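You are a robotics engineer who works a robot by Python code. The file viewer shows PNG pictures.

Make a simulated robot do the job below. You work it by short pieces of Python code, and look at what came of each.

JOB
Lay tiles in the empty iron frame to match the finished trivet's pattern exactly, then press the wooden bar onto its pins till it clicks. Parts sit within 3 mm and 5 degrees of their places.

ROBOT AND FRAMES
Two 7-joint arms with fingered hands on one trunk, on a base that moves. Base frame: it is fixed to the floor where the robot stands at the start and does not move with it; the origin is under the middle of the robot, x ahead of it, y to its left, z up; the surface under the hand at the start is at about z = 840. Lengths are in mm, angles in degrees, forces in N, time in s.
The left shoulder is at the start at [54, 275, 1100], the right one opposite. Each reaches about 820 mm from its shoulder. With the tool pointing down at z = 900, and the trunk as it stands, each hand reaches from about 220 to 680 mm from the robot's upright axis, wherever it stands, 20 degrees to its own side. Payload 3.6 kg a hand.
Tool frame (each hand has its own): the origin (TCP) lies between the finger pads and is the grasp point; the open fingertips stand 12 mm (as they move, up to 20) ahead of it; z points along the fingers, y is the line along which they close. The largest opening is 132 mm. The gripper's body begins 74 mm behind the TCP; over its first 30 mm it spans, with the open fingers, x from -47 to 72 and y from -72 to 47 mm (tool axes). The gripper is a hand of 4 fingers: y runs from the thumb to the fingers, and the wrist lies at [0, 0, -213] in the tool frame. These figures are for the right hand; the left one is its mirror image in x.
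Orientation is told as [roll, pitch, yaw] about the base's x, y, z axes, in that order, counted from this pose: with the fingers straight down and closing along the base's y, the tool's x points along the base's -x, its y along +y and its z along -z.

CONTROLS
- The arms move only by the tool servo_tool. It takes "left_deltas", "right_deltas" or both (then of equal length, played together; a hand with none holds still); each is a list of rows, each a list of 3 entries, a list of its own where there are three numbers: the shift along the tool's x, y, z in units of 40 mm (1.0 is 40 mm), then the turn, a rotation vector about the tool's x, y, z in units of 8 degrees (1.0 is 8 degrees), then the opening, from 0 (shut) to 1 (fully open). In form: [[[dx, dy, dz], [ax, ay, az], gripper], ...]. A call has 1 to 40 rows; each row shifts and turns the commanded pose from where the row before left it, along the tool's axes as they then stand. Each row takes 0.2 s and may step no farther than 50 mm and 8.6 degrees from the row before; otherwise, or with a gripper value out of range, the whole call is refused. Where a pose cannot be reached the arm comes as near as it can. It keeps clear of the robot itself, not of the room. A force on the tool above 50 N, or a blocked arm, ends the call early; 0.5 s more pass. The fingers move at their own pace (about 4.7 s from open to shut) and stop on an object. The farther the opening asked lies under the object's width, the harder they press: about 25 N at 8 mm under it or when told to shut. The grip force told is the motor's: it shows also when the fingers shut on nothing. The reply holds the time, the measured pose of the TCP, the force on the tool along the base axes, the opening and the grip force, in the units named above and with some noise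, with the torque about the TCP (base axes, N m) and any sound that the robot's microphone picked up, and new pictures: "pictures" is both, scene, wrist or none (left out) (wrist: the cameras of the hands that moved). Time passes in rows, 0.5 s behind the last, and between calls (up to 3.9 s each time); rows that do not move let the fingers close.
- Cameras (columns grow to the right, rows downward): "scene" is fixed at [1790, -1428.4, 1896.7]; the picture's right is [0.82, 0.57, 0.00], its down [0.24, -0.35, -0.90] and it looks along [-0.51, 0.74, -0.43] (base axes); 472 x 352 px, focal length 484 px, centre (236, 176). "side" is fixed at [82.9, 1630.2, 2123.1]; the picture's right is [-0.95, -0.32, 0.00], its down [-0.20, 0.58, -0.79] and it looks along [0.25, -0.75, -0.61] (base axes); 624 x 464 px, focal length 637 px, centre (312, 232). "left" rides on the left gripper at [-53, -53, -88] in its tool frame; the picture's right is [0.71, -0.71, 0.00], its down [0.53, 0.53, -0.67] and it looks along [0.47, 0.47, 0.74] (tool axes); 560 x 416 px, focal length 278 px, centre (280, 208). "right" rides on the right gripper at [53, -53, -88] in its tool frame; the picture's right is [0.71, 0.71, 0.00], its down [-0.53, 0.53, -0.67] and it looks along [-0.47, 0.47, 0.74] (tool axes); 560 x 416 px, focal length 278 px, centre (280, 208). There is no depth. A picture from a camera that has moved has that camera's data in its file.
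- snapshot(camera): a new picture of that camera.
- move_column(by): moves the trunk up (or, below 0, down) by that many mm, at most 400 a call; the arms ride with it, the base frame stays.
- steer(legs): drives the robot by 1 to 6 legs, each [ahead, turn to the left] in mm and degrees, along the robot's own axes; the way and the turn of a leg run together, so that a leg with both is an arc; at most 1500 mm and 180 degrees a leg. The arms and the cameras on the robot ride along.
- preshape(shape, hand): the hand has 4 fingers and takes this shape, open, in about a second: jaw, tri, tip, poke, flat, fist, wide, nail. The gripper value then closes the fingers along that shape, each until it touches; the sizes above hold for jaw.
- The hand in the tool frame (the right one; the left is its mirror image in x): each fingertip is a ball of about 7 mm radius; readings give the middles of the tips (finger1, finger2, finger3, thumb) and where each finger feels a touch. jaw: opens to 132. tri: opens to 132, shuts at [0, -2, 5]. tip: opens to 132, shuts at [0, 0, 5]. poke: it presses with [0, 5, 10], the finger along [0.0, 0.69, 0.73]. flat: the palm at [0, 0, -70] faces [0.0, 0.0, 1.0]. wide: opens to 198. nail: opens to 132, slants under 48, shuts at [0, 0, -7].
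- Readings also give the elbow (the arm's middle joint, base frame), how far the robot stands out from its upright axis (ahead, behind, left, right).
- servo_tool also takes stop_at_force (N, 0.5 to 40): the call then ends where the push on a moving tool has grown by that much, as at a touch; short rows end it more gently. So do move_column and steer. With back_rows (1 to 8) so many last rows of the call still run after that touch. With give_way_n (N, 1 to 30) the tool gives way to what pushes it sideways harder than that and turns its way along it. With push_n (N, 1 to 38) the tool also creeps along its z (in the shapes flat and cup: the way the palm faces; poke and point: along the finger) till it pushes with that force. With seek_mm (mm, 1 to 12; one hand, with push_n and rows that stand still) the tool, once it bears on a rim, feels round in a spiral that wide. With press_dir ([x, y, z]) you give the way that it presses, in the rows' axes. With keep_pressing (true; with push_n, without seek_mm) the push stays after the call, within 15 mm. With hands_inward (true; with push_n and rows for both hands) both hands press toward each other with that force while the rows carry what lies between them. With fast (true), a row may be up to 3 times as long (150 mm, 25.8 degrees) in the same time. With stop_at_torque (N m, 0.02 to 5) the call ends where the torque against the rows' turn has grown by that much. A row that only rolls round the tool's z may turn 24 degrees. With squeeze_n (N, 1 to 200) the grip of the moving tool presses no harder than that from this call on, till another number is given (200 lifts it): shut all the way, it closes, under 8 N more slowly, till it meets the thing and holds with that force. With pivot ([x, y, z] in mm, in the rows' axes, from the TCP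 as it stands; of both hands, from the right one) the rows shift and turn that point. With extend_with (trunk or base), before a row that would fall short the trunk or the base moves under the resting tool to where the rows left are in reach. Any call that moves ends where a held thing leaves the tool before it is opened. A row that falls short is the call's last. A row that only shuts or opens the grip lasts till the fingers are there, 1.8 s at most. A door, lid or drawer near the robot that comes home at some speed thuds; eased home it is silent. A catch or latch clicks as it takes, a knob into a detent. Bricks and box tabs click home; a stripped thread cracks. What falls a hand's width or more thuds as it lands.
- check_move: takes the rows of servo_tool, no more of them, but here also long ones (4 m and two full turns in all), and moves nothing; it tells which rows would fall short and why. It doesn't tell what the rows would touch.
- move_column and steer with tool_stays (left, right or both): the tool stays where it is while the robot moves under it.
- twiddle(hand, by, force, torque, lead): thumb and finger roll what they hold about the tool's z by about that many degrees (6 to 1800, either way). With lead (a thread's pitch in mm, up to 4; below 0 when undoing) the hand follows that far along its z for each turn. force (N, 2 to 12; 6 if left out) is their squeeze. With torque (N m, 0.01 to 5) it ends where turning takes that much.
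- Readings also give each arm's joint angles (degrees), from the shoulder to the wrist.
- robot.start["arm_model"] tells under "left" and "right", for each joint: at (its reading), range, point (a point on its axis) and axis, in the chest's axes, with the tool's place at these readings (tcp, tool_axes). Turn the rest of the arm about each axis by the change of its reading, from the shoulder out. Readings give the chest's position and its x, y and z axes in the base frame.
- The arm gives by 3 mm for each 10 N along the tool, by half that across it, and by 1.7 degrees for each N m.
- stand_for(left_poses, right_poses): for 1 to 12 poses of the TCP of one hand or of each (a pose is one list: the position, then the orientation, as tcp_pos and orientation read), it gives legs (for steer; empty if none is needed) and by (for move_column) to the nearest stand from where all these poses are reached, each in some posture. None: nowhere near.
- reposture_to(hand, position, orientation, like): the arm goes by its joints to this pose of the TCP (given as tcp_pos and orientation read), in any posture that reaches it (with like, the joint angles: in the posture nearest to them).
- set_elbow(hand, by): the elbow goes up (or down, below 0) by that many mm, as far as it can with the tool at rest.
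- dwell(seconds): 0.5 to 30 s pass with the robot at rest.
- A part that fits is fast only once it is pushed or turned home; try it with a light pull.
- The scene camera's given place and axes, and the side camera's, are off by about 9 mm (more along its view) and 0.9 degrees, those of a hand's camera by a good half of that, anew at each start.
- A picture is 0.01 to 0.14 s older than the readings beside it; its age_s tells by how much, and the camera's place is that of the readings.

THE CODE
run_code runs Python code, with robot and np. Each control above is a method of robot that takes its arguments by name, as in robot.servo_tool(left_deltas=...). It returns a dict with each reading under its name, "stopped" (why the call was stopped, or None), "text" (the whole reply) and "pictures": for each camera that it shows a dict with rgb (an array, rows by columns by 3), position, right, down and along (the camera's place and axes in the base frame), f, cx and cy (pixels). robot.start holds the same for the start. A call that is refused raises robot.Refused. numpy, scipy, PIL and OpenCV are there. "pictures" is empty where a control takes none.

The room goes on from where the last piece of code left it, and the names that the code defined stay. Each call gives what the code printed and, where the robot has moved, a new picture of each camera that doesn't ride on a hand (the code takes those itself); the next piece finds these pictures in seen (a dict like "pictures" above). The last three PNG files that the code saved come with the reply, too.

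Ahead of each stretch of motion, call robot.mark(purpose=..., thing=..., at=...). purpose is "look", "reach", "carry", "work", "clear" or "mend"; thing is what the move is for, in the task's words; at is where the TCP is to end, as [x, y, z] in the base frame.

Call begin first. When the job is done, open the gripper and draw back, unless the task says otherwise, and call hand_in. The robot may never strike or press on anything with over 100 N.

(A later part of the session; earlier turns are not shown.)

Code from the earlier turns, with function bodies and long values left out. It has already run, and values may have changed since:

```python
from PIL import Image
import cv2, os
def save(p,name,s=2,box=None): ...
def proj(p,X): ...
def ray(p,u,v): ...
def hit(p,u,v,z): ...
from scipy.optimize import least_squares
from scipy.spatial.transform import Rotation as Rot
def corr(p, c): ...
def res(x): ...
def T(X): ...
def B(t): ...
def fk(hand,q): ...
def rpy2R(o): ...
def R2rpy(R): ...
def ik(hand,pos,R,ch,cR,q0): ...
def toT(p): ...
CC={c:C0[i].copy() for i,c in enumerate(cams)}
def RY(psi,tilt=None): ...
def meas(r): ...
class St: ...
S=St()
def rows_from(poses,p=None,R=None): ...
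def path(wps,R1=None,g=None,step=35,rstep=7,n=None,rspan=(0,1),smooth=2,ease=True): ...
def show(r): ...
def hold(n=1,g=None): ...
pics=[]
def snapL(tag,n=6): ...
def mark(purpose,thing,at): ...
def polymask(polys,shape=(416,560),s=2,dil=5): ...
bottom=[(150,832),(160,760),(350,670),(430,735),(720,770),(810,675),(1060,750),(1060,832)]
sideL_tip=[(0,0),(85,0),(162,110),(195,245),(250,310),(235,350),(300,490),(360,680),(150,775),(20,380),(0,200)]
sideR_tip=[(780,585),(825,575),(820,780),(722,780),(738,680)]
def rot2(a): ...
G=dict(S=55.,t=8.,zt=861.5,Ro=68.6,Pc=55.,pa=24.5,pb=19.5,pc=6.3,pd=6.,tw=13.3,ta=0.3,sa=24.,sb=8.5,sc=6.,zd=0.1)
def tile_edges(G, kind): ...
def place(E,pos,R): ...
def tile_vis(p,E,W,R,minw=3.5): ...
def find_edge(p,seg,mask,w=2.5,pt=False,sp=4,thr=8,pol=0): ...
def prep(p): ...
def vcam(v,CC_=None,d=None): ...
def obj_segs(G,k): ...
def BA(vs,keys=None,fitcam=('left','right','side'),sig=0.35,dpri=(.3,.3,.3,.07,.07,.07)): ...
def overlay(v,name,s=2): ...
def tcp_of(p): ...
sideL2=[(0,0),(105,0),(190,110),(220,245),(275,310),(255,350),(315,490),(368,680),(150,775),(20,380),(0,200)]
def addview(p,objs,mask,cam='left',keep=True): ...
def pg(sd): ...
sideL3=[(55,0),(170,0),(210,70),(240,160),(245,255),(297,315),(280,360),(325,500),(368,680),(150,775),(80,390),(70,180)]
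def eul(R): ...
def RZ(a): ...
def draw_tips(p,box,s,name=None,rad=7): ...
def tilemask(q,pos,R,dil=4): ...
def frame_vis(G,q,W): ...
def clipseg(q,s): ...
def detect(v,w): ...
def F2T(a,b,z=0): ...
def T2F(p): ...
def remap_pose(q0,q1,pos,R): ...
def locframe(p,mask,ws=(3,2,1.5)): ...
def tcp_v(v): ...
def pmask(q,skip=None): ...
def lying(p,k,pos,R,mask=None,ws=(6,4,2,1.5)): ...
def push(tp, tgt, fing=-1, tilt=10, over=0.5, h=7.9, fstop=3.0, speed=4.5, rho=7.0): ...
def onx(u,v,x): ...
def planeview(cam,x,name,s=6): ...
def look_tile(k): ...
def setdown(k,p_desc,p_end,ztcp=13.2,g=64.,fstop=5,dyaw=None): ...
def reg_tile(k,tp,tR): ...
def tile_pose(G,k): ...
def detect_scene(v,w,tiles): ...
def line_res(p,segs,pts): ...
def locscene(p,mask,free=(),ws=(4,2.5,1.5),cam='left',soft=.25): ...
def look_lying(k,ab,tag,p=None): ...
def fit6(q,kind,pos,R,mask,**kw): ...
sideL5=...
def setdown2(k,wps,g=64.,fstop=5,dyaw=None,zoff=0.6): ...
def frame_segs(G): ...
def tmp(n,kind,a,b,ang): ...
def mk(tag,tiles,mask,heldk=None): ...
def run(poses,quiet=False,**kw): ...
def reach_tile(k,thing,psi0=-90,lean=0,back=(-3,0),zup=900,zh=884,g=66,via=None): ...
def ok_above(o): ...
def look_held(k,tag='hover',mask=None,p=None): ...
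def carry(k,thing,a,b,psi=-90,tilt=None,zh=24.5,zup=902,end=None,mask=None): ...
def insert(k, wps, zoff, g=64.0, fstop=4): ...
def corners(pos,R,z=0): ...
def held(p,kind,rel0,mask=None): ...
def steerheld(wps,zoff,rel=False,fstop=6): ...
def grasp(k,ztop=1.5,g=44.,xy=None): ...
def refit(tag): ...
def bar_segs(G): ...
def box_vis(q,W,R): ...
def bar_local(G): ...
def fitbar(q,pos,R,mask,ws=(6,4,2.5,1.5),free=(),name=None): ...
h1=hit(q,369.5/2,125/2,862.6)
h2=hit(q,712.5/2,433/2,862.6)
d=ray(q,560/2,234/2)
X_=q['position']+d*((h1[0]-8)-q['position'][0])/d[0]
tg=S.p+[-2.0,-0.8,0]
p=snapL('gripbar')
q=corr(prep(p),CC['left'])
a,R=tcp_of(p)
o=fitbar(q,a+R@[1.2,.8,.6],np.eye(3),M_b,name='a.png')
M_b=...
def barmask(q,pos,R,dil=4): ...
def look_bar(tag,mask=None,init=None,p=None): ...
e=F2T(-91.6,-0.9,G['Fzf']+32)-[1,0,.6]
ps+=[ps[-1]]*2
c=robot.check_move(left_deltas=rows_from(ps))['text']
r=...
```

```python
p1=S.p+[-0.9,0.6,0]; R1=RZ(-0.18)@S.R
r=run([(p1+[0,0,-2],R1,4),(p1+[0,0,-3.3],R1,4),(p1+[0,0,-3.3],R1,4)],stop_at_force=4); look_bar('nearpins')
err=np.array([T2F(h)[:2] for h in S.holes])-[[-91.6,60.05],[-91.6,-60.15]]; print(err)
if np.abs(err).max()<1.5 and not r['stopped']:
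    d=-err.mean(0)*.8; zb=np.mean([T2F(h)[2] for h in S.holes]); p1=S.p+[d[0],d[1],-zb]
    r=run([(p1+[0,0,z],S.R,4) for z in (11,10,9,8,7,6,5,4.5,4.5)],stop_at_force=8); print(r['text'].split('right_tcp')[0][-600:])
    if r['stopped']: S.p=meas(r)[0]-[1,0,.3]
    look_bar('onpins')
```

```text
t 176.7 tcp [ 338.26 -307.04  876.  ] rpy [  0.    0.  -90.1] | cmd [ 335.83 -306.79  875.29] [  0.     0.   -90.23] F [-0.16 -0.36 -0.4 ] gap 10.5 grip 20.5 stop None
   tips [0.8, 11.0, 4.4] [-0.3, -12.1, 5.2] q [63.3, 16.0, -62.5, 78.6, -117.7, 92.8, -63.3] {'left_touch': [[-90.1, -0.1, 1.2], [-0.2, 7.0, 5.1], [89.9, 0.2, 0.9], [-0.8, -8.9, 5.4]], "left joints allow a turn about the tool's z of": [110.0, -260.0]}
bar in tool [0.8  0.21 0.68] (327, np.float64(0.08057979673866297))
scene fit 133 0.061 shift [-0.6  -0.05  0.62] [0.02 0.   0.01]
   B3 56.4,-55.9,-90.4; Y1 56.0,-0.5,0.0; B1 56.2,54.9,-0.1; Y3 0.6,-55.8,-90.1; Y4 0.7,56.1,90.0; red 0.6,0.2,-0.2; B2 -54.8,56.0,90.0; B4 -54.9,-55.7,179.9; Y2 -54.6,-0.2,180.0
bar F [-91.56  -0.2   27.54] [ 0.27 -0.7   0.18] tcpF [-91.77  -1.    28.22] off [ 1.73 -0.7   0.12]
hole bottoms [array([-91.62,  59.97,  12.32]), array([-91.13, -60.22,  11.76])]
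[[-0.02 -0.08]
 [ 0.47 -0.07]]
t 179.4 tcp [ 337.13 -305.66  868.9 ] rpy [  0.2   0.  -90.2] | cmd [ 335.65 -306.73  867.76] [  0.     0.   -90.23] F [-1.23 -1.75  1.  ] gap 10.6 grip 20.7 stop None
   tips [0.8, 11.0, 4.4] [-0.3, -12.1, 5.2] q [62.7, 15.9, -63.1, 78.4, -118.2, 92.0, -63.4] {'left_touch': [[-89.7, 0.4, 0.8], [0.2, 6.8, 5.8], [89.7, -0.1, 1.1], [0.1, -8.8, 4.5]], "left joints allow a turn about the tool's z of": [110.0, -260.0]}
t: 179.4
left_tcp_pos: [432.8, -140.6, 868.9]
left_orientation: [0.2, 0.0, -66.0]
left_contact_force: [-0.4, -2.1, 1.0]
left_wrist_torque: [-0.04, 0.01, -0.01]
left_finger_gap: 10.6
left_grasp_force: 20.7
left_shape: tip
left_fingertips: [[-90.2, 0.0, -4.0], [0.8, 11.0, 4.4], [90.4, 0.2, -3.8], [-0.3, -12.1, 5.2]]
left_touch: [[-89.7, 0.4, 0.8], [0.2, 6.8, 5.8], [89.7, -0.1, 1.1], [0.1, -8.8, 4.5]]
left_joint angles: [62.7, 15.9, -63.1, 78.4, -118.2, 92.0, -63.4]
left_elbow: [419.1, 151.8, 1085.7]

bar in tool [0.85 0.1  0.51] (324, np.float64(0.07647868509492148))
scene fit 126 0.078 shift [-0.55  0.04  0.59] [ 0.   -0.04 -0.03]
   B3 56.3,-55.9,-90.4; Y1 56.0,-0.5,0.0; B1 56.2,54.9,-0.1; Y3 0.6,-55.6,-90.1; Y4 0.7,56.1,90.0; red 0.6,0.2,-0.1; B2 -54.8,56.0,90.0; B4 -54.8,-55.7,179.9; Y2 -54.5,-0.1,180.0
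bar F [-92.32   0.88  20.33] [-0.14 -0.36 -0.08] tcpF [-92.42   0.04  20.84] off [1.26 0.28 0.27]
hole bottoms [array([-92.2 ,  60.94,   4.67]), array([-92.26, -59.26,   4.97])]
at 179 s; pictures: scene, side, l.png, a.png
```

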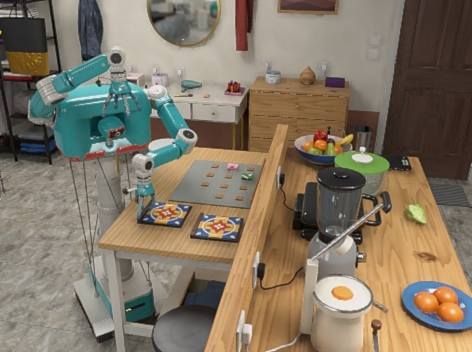

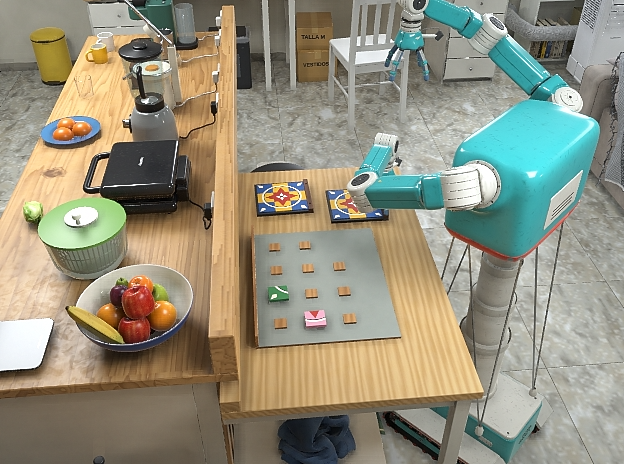

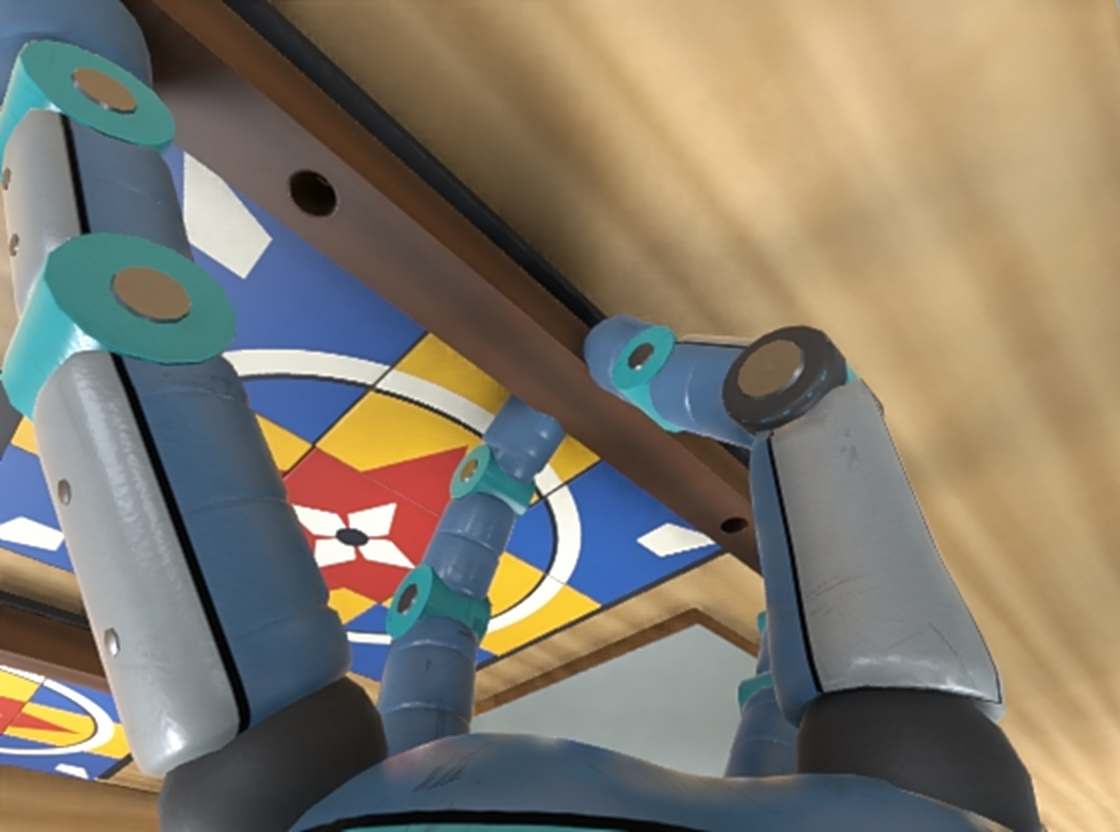

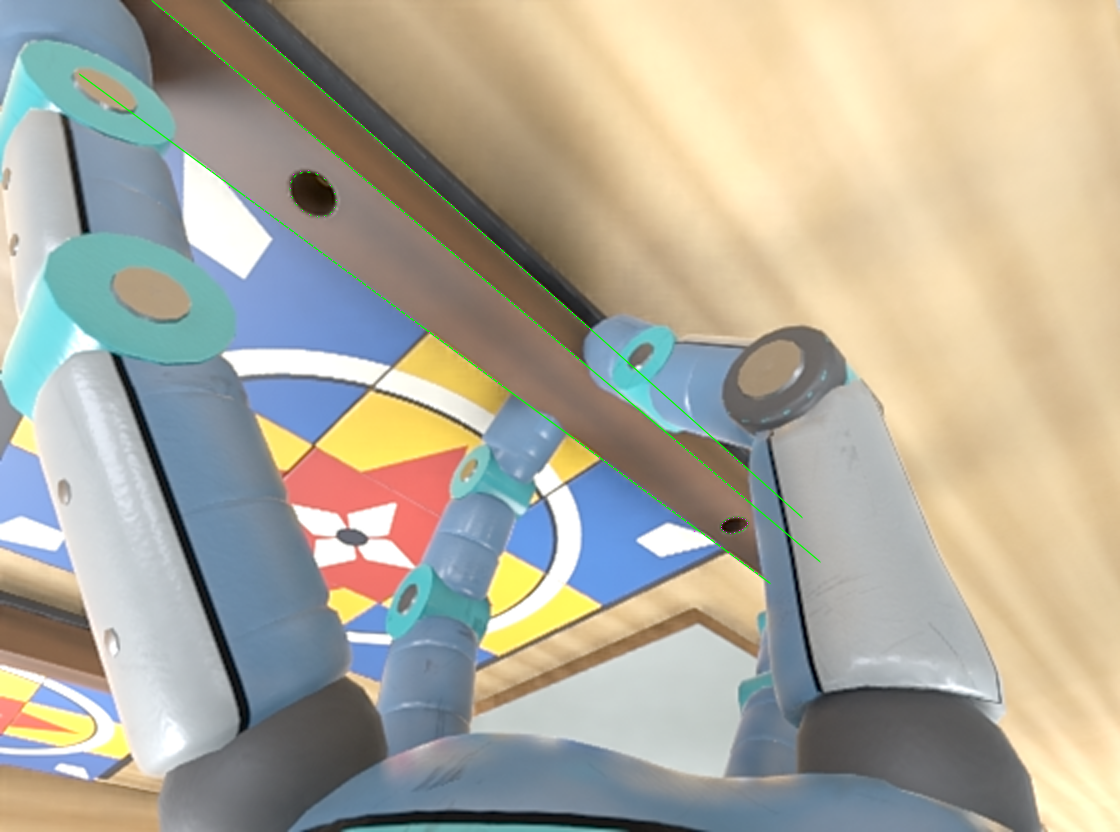

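```python
mark('clear','wooden bar',S.p+[0,0,17])
r=run([(S.p+[0,-.5,0],S.R,26.),(S.p+[0,-.5,0],S.R,26.),(S.p+[0,-.5,7],S.R,26.),(S.p+[0,-.5,17],S.R,26.)]); print([l for l in r['text'].split('\n') if 'sound' in l or 'heard' in l])
mark('work','wooden bar',F2T(-92,-58,G['Fzf']+27))
e=F2T(-92,-58,G['Fzf']+35)-[2.0,1.2,.3]
r=run(path([e+[0,20,3],e],RY(-135),g=0.,step=30)); print(r['left_fingertips'])
p=snapL('prepress',10); save(p,'l.png')
```

```text
t 181.6 tcp [ 337.64 -307.2   884.6 ] rpy [  0.1   0.1 -90. ] | cmd [ 335.65 -307.23  884.76] [  0.     0.   -90.23] F [-0.38 -0.6   0.5 ] gap 27.7 grip 0.0 stop None
   tips [0.1, 20.2, 4.9] [-0.5, -19.3, 4.7] q [64.0, 16.5, -62.3, 79.7, -116.9, 93.6, -62.6] {"left joints allow a turn about the tool's z of": [110.0, -260.0]}
[]
t 183.9 tcp [ 336.38 -363.43  882.1 ] rpy [   0.2    0.  -134.9] | cmd [ 335.28 -365.69  881.89] [   0.    0. -135.] F [ 0.96  0.67 -0.3 ] gap 0.3 grip 3.2 stop None
   tips [-0.6, 4.5, 5.0] [-0.4, -6.1, 4.3] q [73.1, 8.0, -67.6, 58.4, -110.5, 85.7, -114.8] {"left joints allow a turn about the tool's z of": [50.0, -300.0]}
[[-87.0, 0.1, -2.4], [-0.6, 4.5, 5.0], [84.0, 0.4, -1.6], [-0.4, -6.1, 4.3]]
at 184 s; pictures: scene, side, l.png
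```

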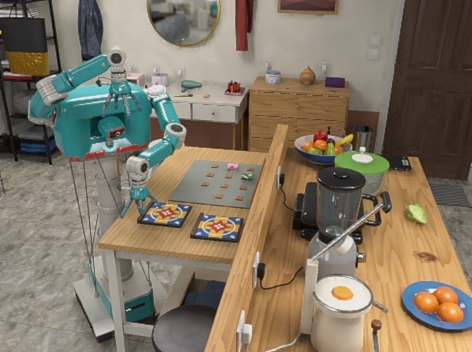

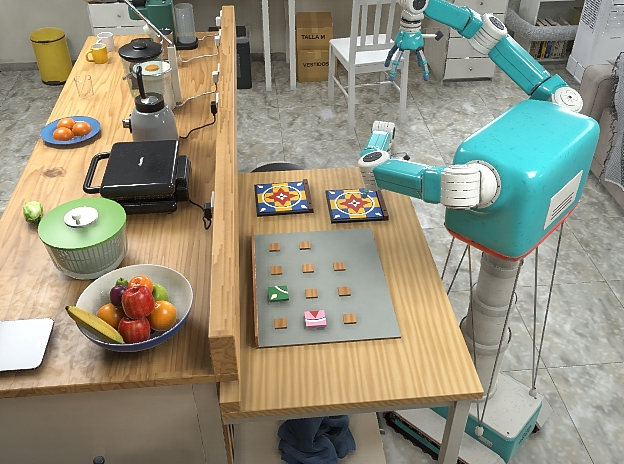

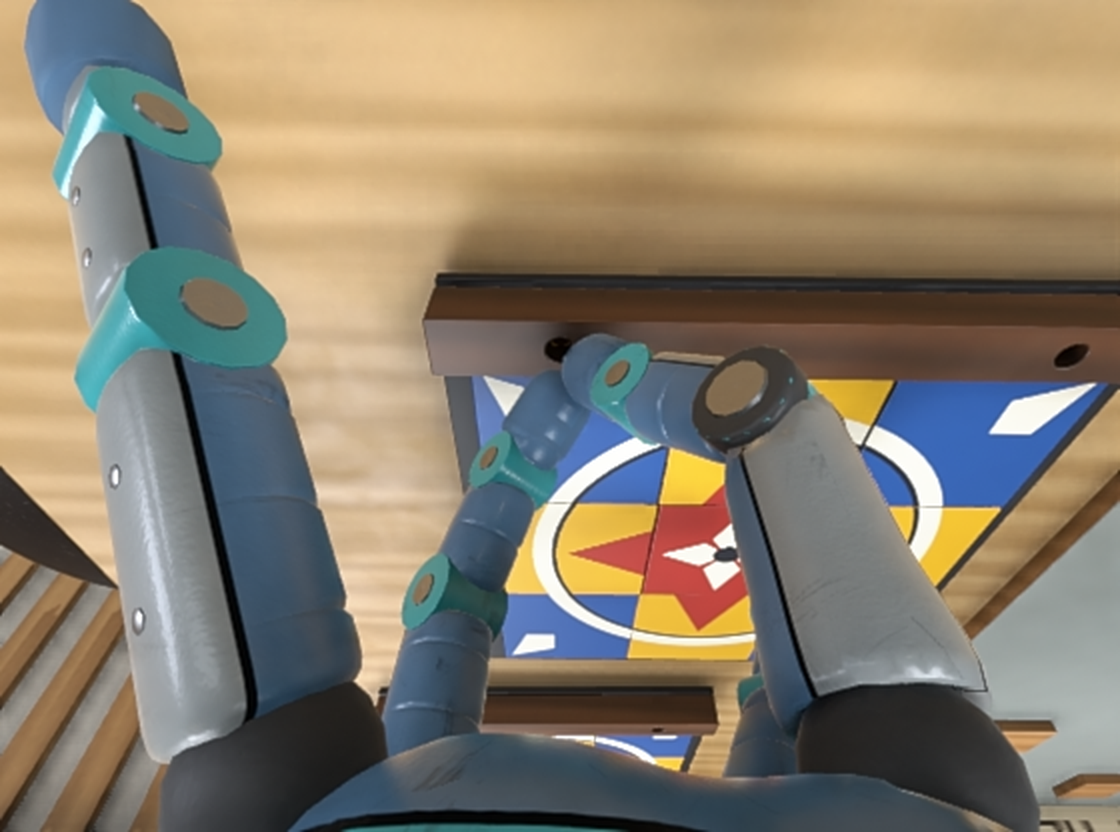

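```python
M_c=polymask([bottom,sideL3,sideL2,sideL5,[(735,670),(760,640),(820,700),(800,780),(722,780)],[(558,370),(575,338),(650,340),(720,355),(765,343),(815,388),(865,455),(990,695),(780,740),(750,610),(722,465),(640,445),(590,412)],[(500,425),(540,368),(590,400),(560,475),(555,505),(510,600),(485,740),(380,745),(400,600),(468,470)]],dil=2)
look_bar('prepress',mask=M_c,init=(F2T(-91.8,0.3,G['Fzf']+17.5),RZ(0)),p=pics[-1])
print(G['WH'])
```

```text
bar in tool [ 41.35 -39.47  19.05] (310, np.float64(0.15431953218116878))
scene fit 179 0.078 shift [-0.61  0.23  0.19] [ 0.05  0.02 -0.02]
   B3 56.3,-55.9,-90.4; Y1 56.0,-0.5,-0.0; B1 56.2,54.9,-0.1; Y3 0.7,-55.7,-90.1; Y4 0.7,56.1,90.0; red 0.6,0.1,-0.1; B2 -54.9,56.0,90.0; B4 -54.9,-55.7,179.9; Y2 -54.5,-0.1,180.0
bar F [-92.42  -0.24  15.69] [ 0.13 -0.98 -0.03] tcpF [-93.62 -57.35  34.87] off [0.38 1.85 0.17]
hole bottoms [array([-92.18,  59.9 ,   0.32]), array([-92.13, -60.3 ,   0.05])]
15.508243025416174
at 184 s; pictures: l.png, a.png
```

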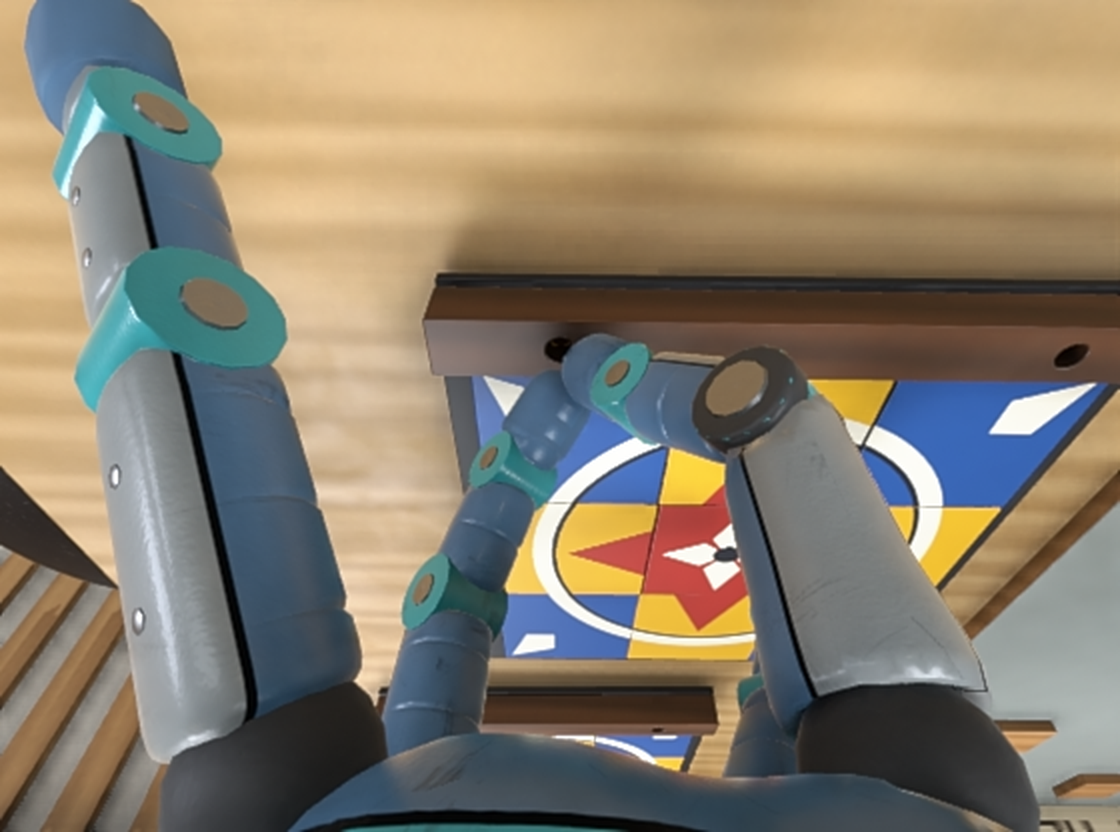

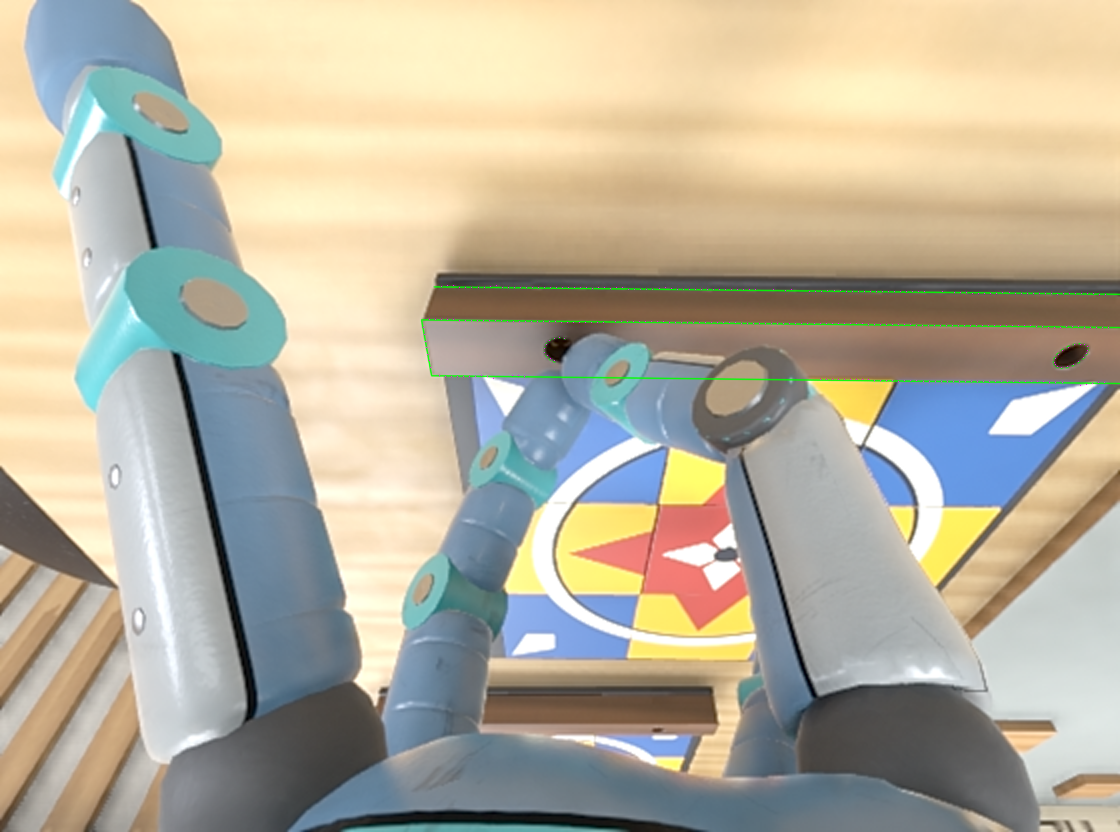

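```python
ps=[(S.p+[0,0,-4.5],S.R,0.),(S.p+[0,0,-7],S.R,0.)]; ps+=[ps[-1]]*8
r=run(ps,push_n=25); print(r['text'])
look_bar('pressR',mask=M_c,init=(S.bp,S.bRw))
```

```text
t 186.4 tcp [ 336.89 -365.96  872.2 ] rpy [   0.3    0.1 -134.9] | cmd [ 335.28 -365.69  874.89] [   0.    0. -135.] F [ 1.56  4.45 25.6 ] gap 0.1 grip 25.3 stop None
   tips [0.7, 3.1, 4.1] [-0.3, -4.6, 2.8] q [72.7, 6.8, -68.3, 55.7, -110.8, 84.4, -116.1] {'left_mean force': [-0.49, 4.77, 24.56], 'right_mean force': [0.13, 0.2, 0.16], "left joints allow a turn about the tool's z of": [50.0, -300.0], 'heard': 'snap'}
t: 186.4
left_tcp_pos: [457.3, -195.7, 872.2]
left_orientation: [0.3, 0.1, -110.7]
left_contact_force: [-0.4, 4.7, 25.6]
left_mean force: [-0.49, 4.77, 24.56]
left_wrist_torque: [0.12, 0.05, -0.04]
left_finger_gap: 0.1
left_grasp_force: 25.3
left_shape: tip
left_fingertips: [[-84.9, 0.2, -0.9], [0.7, 3.1, 4.1], [83.3, -0.3, 1.3], [-0.3, -4.6, 2.8]]
left_joint angles: [72.7, 6.8, -68.3, 55.7, -110.8, 84.4, -116.1]
left_elbow: [402.6, 87.8, 1123.1]
right_tcp_pos: [398.2, -197.1, 1316.6]
right_orientation: [0.0, 0.0, -23.8]
right_contact_force: [0.4, -0.5, 0.0]
right_mean force: [0.13, 0.2, 0.16]
right_wrist_torque: [0.01, -0.01, 0.02]
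right_finger_gap: 131.8
right_grasp_force: 0.1
right_shape: jaw
right_fingertips: [[71.5, 0.7, 5.3], [0.4, 72.0, 4.8], [-72.1, 0.3, 5.5], [-0.2, -73.0, 5.4]]
right_joint angles: [117.5, 28.1, -61.9, 60.3, 109.9, -115.2, -24.6]
right_elbow: [185.7, -345.5, 1400.8]
left joints allow a turn about the tool's z of: [50.0, -300.0]
trunk travel left (down, up): [-491.0, 184.0]
robot x, y, heading: [11.2, 18.3, -24.0]
stands out: [544.0, 259.0, 350.0, 345.0]
chest position: [8.9, 17.2, 1215.4]
chest axes: [[0.914, -0.4055, -0.0104], [0.4055, 0.9141, -0.0004], [0.0096, -0.0038, 0.9999]]
heard: snap
bar in tool [ 40.64 -44.32   4.99] (246, np.float64(0.14967432119167934))
scene fit 173 0.067 shift [-0.07  0.45  0.36] [ 0.11  0.02 -0.02]
   B3 56.4,-55.9,-90.4; Y1 56.0,-0.6,-0.0; B1 56.2,54.9,-0.1; Y3 0.7,-55.7,-90.1; Y4 0.8,56.1,90.0; red 0.6,0.1,-0.1; B2 -54.9,56.0,90.0; B4 -54.9,-55.7,179.9; Y2 -54.5,-0.1,180.0
bar F [-96.31   1.52  20.08] [ 0.24  3.46 -0.06] tcpF [-93.58 -58.53  25.28] off [ 0.42  0.67 -2.42]
hole bottoms [array([-97.23,  61.68,   4.86]), array([-97.27, -58.51,   4.35])]
at 186 s; pictures: scene, side, l.png, a.png
```

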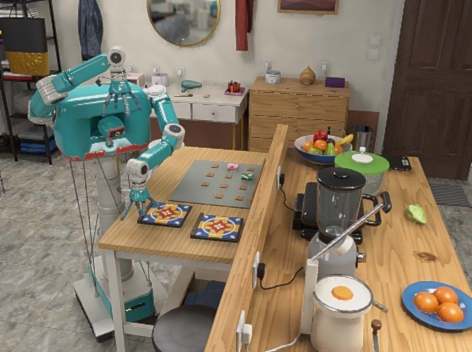

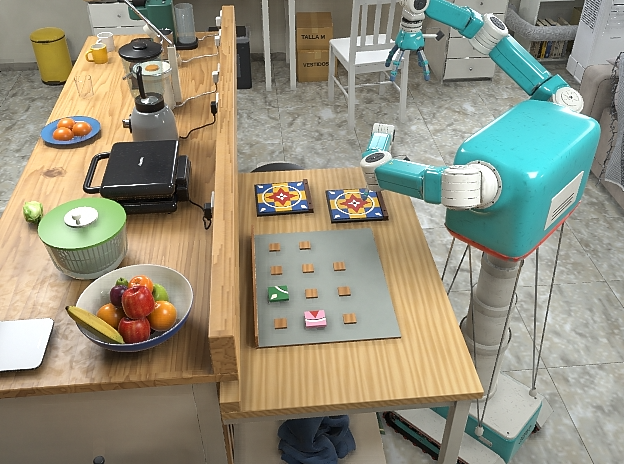

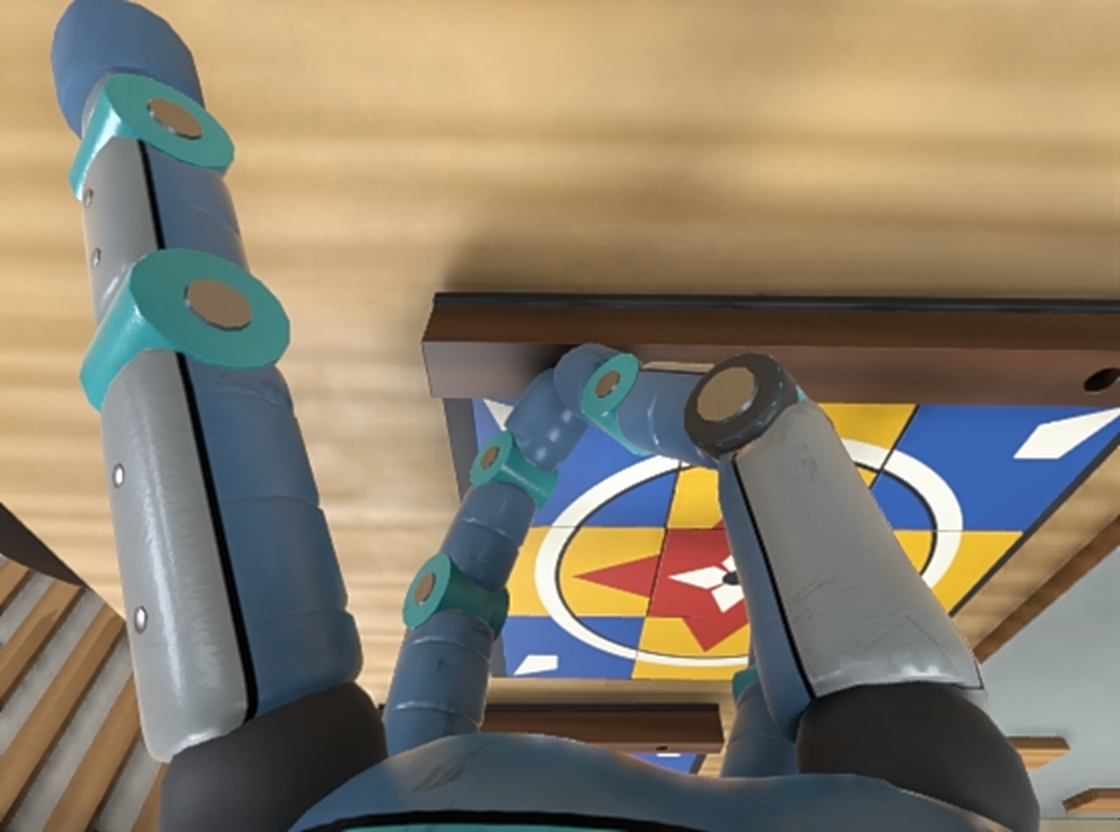

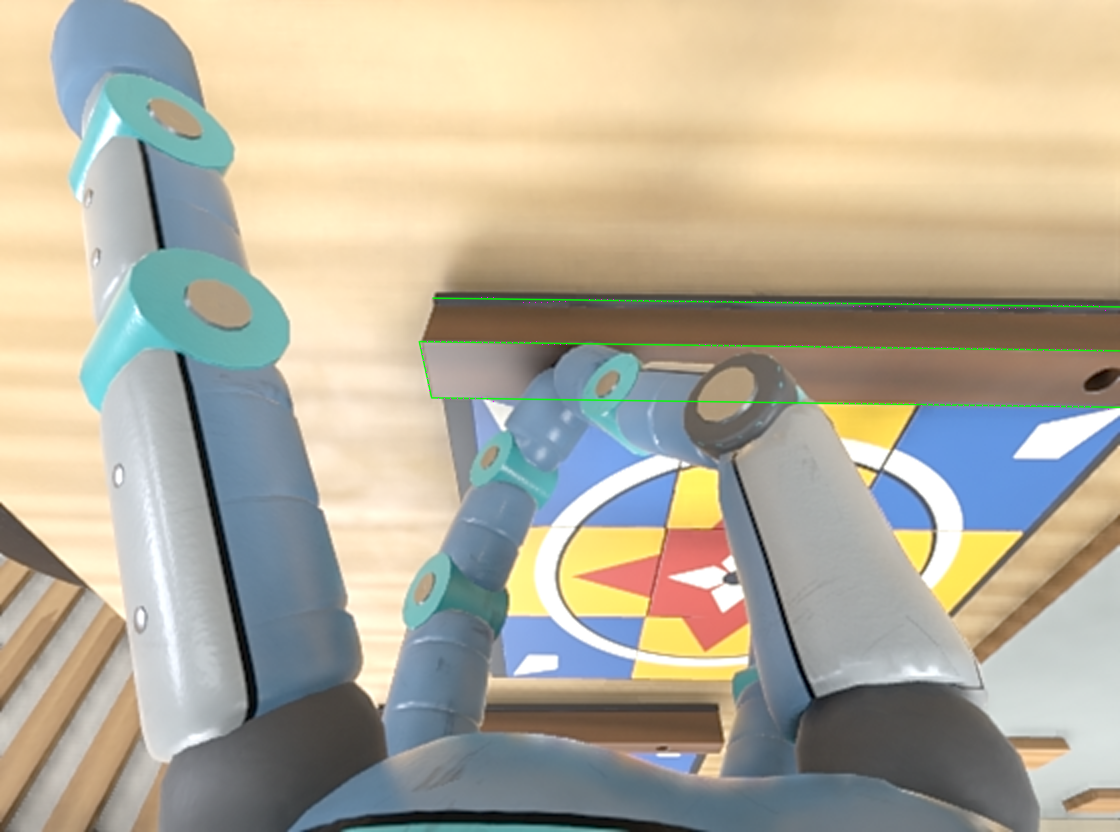

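```python
mark('work','wooden bar',F2T(-92,58,G['Fzf']+27))
r=run(path([S.p+[0,0,18],S.p+[0,116,18]],step=30)+[(S.p+[0,116,18],S.R,0.)])
look_bar('preL',mask=M_c,init=(F2T(-92.2,0,G['Fzf']+15.6),RZ(0)))
a=tcp_v(S.v)[0]; S.p=a-[.4,1.5,.2]; f=T2F(a); print(f)
if abs(f[0]+93.4)<3 and abs(f[1]-58)<6:
    e=S.p+[-93.4-f[0],0,27.9-f[2]]
    ps=[(e+[0,0,2.5],S.R,0.),(e,S.R,0.)]; ps+=[ps[-1]]*8
    r=run(ps,push_n=25); print(r.get('heard'))
    p=snapL('pressL'); save(p,'l.png'); v=locscene(p,M_c|barmask(corr(p,CC['left']),F2T(-92.2,0,G['Fzf']+15.6),RZ(0)),soft=.15); print(T2F(tcp_v(v)[0]))
```

```text
t 188.3 tcp [ 335.81 -247.62  878.6 ] rpy [   0.1    0.2 -134.8] | cmd [ 335.28 -249.69  892.89] [   0.    0. -135.] F [ 0.16  0.36 -0.8 ] gap 4.8 grip 10.5 stop None
   tips [-0.1, 4.2, 4.0] [0.0, -6.5, 3.0] q [63.4, 26.6, -69.4, 95.9, -112.9, 90.2, -98.5] {"left joints allow a turn about the tool's z of": [80.0, -290.0]}
bar in tool [-39.73  42.25  16.14] (163, np.float64(0.1142609976776142))
scene fit 132 0.104 shift [ 0.05 -0.64  1.32] [-0.03  0.05 -0.07]
   B3 56.4,-55.9,-90.4; Y1 56.0,-0.6,-0.0; B1 56.2,54.7,-0.1; Y3 0.7,-55.7,-90.1; Y4 0.7,56.0,90.0; red 0.7,0.1,-0.1; B2 -54.9,56.0,89.9; B4 -54.9,-55.7,179.9; Y2 -54.6,-0.1,180.0
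bar F [-91.82   0.85  14.5 ] [-0.96 -0.9  -0.7 ] tcpF [-93.84  58.79  30.73] off [  0.26   1.99 -14.97]
hole bottoms [array([-90.89,  60.68,  -2.01]), array([-92.27, -59.5 ,   0.01])]
[-93.84  58.79  30.73]
t 190.4 tcp [ 334.35 -248.17  872.  ] rpy [   0.2    0.2 -135.1] | cmd [ 335.58 -249.2   874.89] [   0.    0. -135.] F [ 1.05  7.2  25.9 ] gap 2.0 grip 24.8 stop None
   tips [-0.1, 3.4, 2.9] [-0.3, -3.4, 2.7] q [62.9, 26.4, -69.9, 95.2, -113.5, 89.3, -99.1] {'left_mean force': [-1.52, 6.4, 24.85], 'right_mean force': [-0.16, 0.1, -0.18], "left joints allow a turn about the tool's z of": [70.0, -290.0]}
None
scene fit 143 0.074 shift [-1.    0.39 -0.76] [ 0.06  0.   -0.06]
   B3 56.4,-55.9,-90.4; Y1 56.0,-0.6,-0.0; B1 56.2,54.6,-0.0; Y3 0.7,-55.7,-90.1; Y4 0.7,56.0,90.0; red 0.7,0.1,-0.1; B2 -54.9,55.9,90.0; B4 -54.9,-55.7,179.9; Y2 -54.6,-0.2,180.0
[-94.34  59.43  24.2 ]
at 190 s; pictures: scene, side, a.png, l.png
```

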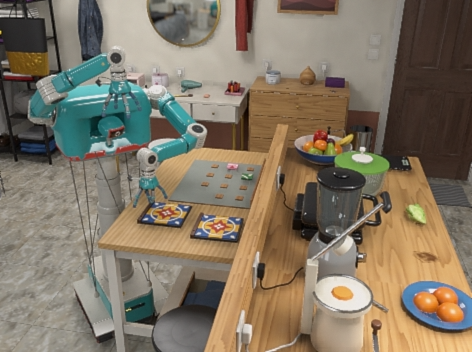

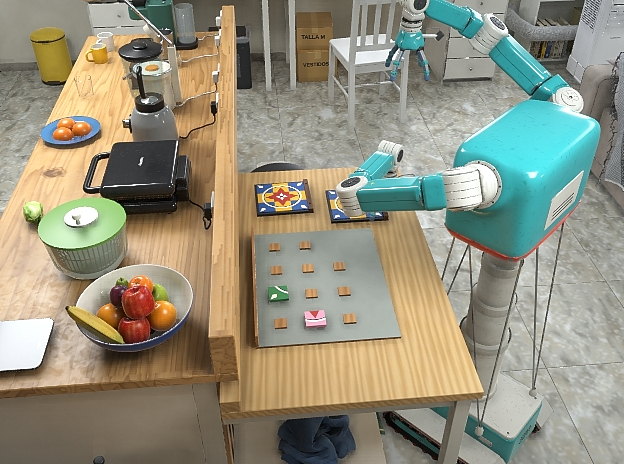

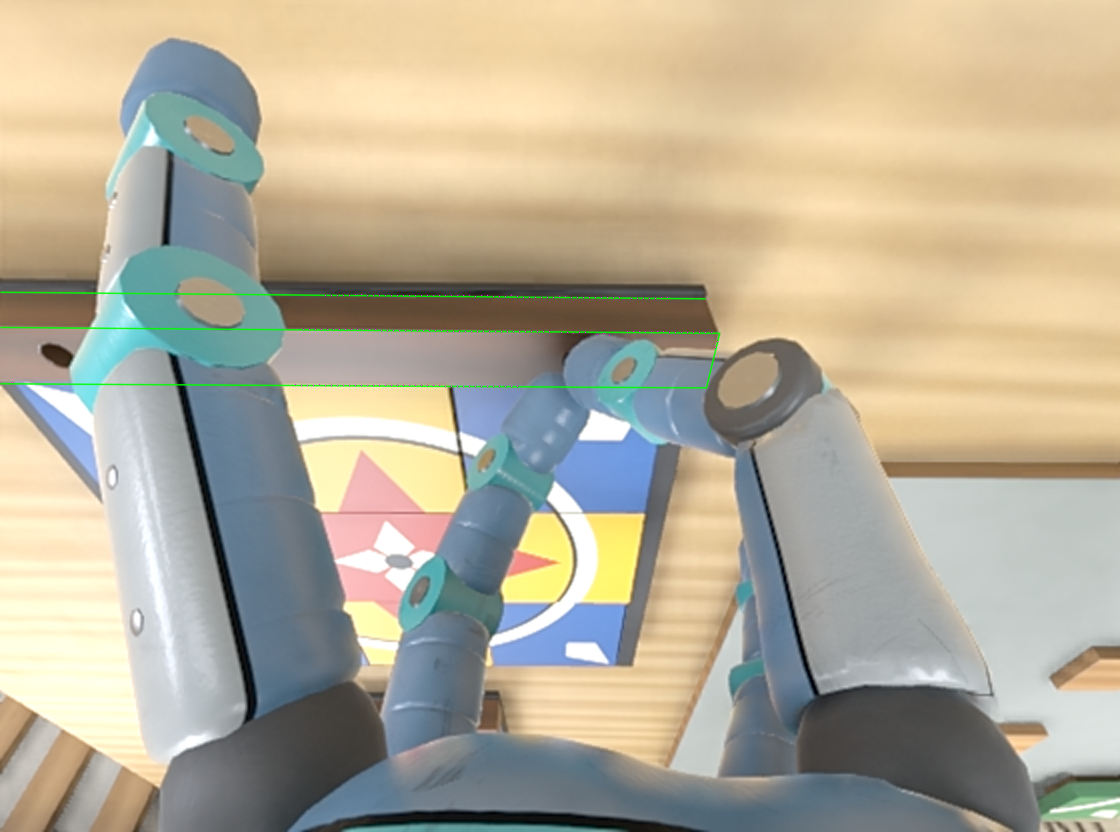

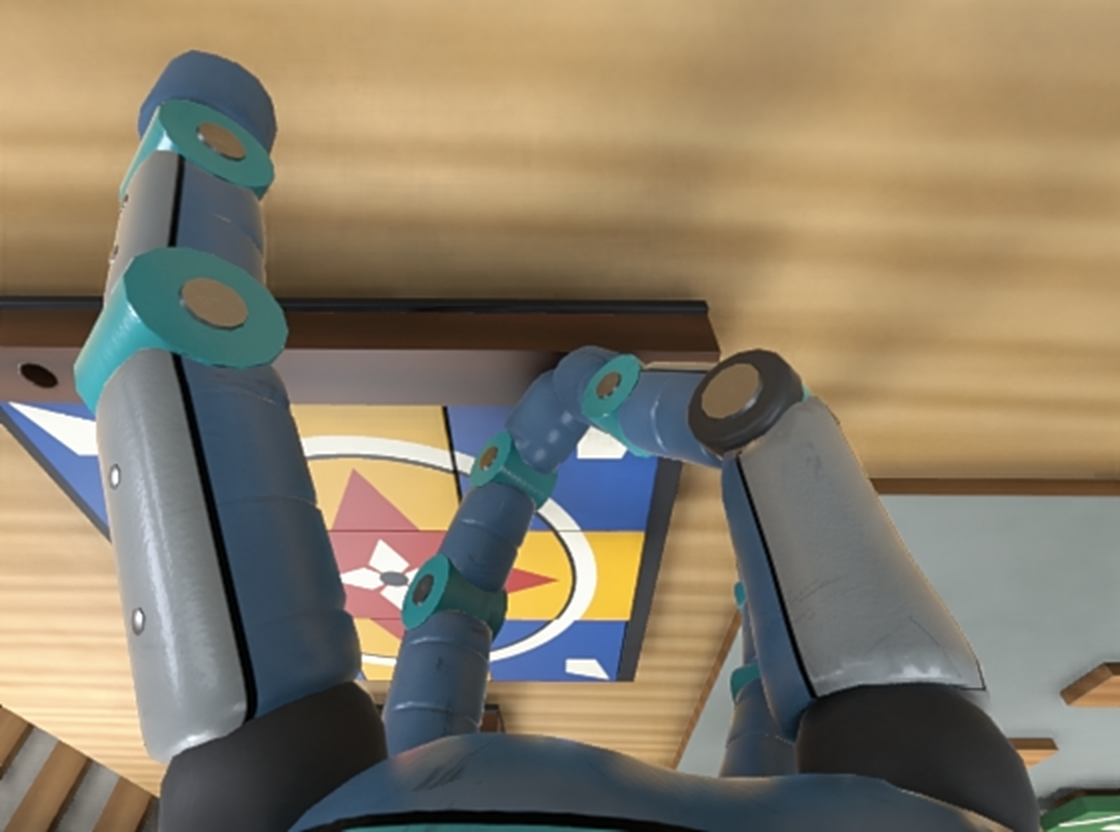

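```python
S.p=S.p-[0,0,15]
mark('work','wooden bar',F2T(-92,50,G['Fzf']+21))
up=S.p.copy(); up[2]=G['Fzf']+33
e=F2T(-92.3,50,G['Fzf']+33)-[1.5,0,0]
ps=[(S.p+[0,0,10],S.R,0.),(up,S.R,0.)]; p0=S.p.copy(); S.p=up
ps+=path([e],RY(-90.1),g=28.); S.p=p0
r=run(ps)
M_o=polymask([bottom,sideL_tip,sideL2,sideR_tip,[(595,325),(625,288),(720,288),(810,305),(830,292),(915,300),(958,390),(1030,735),(780,710),(775,430),(690,415),(625,380)],[(455,450),(490,395),(552,400),(548,470),(510,530),(470,620),(445,750),(375,750),(358,640),(420,500)]],dil=2)
p=snapL('prepull'); save(p,'l.png'); v=locscene(p,M_o|barmask(corr(p,CC['left']),F2T(-92.2,0,G['Fzf']+15.6),RZ(0)),soft=.15); f=T2F(tcp_v(v)[0]); print(f,r['left_fingertips'])
if abs(f[0]+92.5)<3 and 28<f[2]<38:
    e=S.p+[-92.6-f[0],0,20.4-f[2]]
    r=run([(e+[0,0,6],S.R,28.),(e+[0,0,2],S.R,28.),(e,S.R,28.),(e,S.R,28.),(e,S.R,4.),(e,S.R,4.),(e,S.R,4.)],squeeze_n=20)
    p=snapL('gripPull'); save(p,'a.png'); print(r['left_fingertips'])
```

```text
t 193.1 tcp [ 336.14 -255.66  881.4 ] rpy [  0.3   0.  -90. ] | cmd [ 335.58 -256.49  880.19] [  0.    0.  -90.1] F [ 0.7  -0.64 -0.1 ] gap 28.7 grip 0.1 stop None
   tips [0.3, 20.0, 5.4] [0.1, -20.3, 4.9] q [60.0, 23.9, -63.9, 94.0, -116.8, 94.8, -56.4] {"left joints allow a turn about the tool's z of": [120.0, -240.0]}
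scene fit 91 0.063 shift [-1.25 -0.05 -0.34] [0.04 0.02 0.05]
   B3 56.3,-55.9,-90.4; Y1 56.0,-0.6,-0.0; B1 56.2,54.6,-0.0; Y3 0.7,-55.7,-90.1; Y4 0.7,56.0,90.0; red 0.7,0.1,-0.1; B2 -54.8,56.0,89.9; B4 -54.9,-55.7,179.9; Y2 -54.6,-0.1,180.0
[-92.53  50.36  33.2 ] [[-94.8, -0.2, -8.1], [0.3, 20.0, 5.4], [95.4, 0.0, -8.4], [0.1, -20.3, 4.9]]
t 195.9 tcp [ 337.32 -255.97  871.7 ] rpy [  0.3   0.  -90.3] | cmd [ 335.5  -256.49  867.39] [  0.    0.  -90.1] F [-0.11 -0.5   5.9 ] gap 11.4 grip 20.0 stop None
   tips [0.2, 10.6, 2.9] [0.7, -7.9, 3.6] q [59.3, 23.6, -64.7, 93.1, -117.6, 93.4, -57.1] {'left_mean force': [0.2, 0.05, 3.21], 'left_touch': [None, [-0.3, 8.5, 10.4], None, [-2.6, -8.0, 10.4]], 'right_mean force': [-0.23, 0.09, 0.09], "left joints allow a turn about the tool's z of": [120.0, -250.0]}
[[-84.4, 0.2, -0.2], [0.2, 10.6, 2.9], [79.3, 0.0, 2.5], [0.7, -7.9, 3.6]]
at 196 s; pictures: scene, side, l.png, a.png
```

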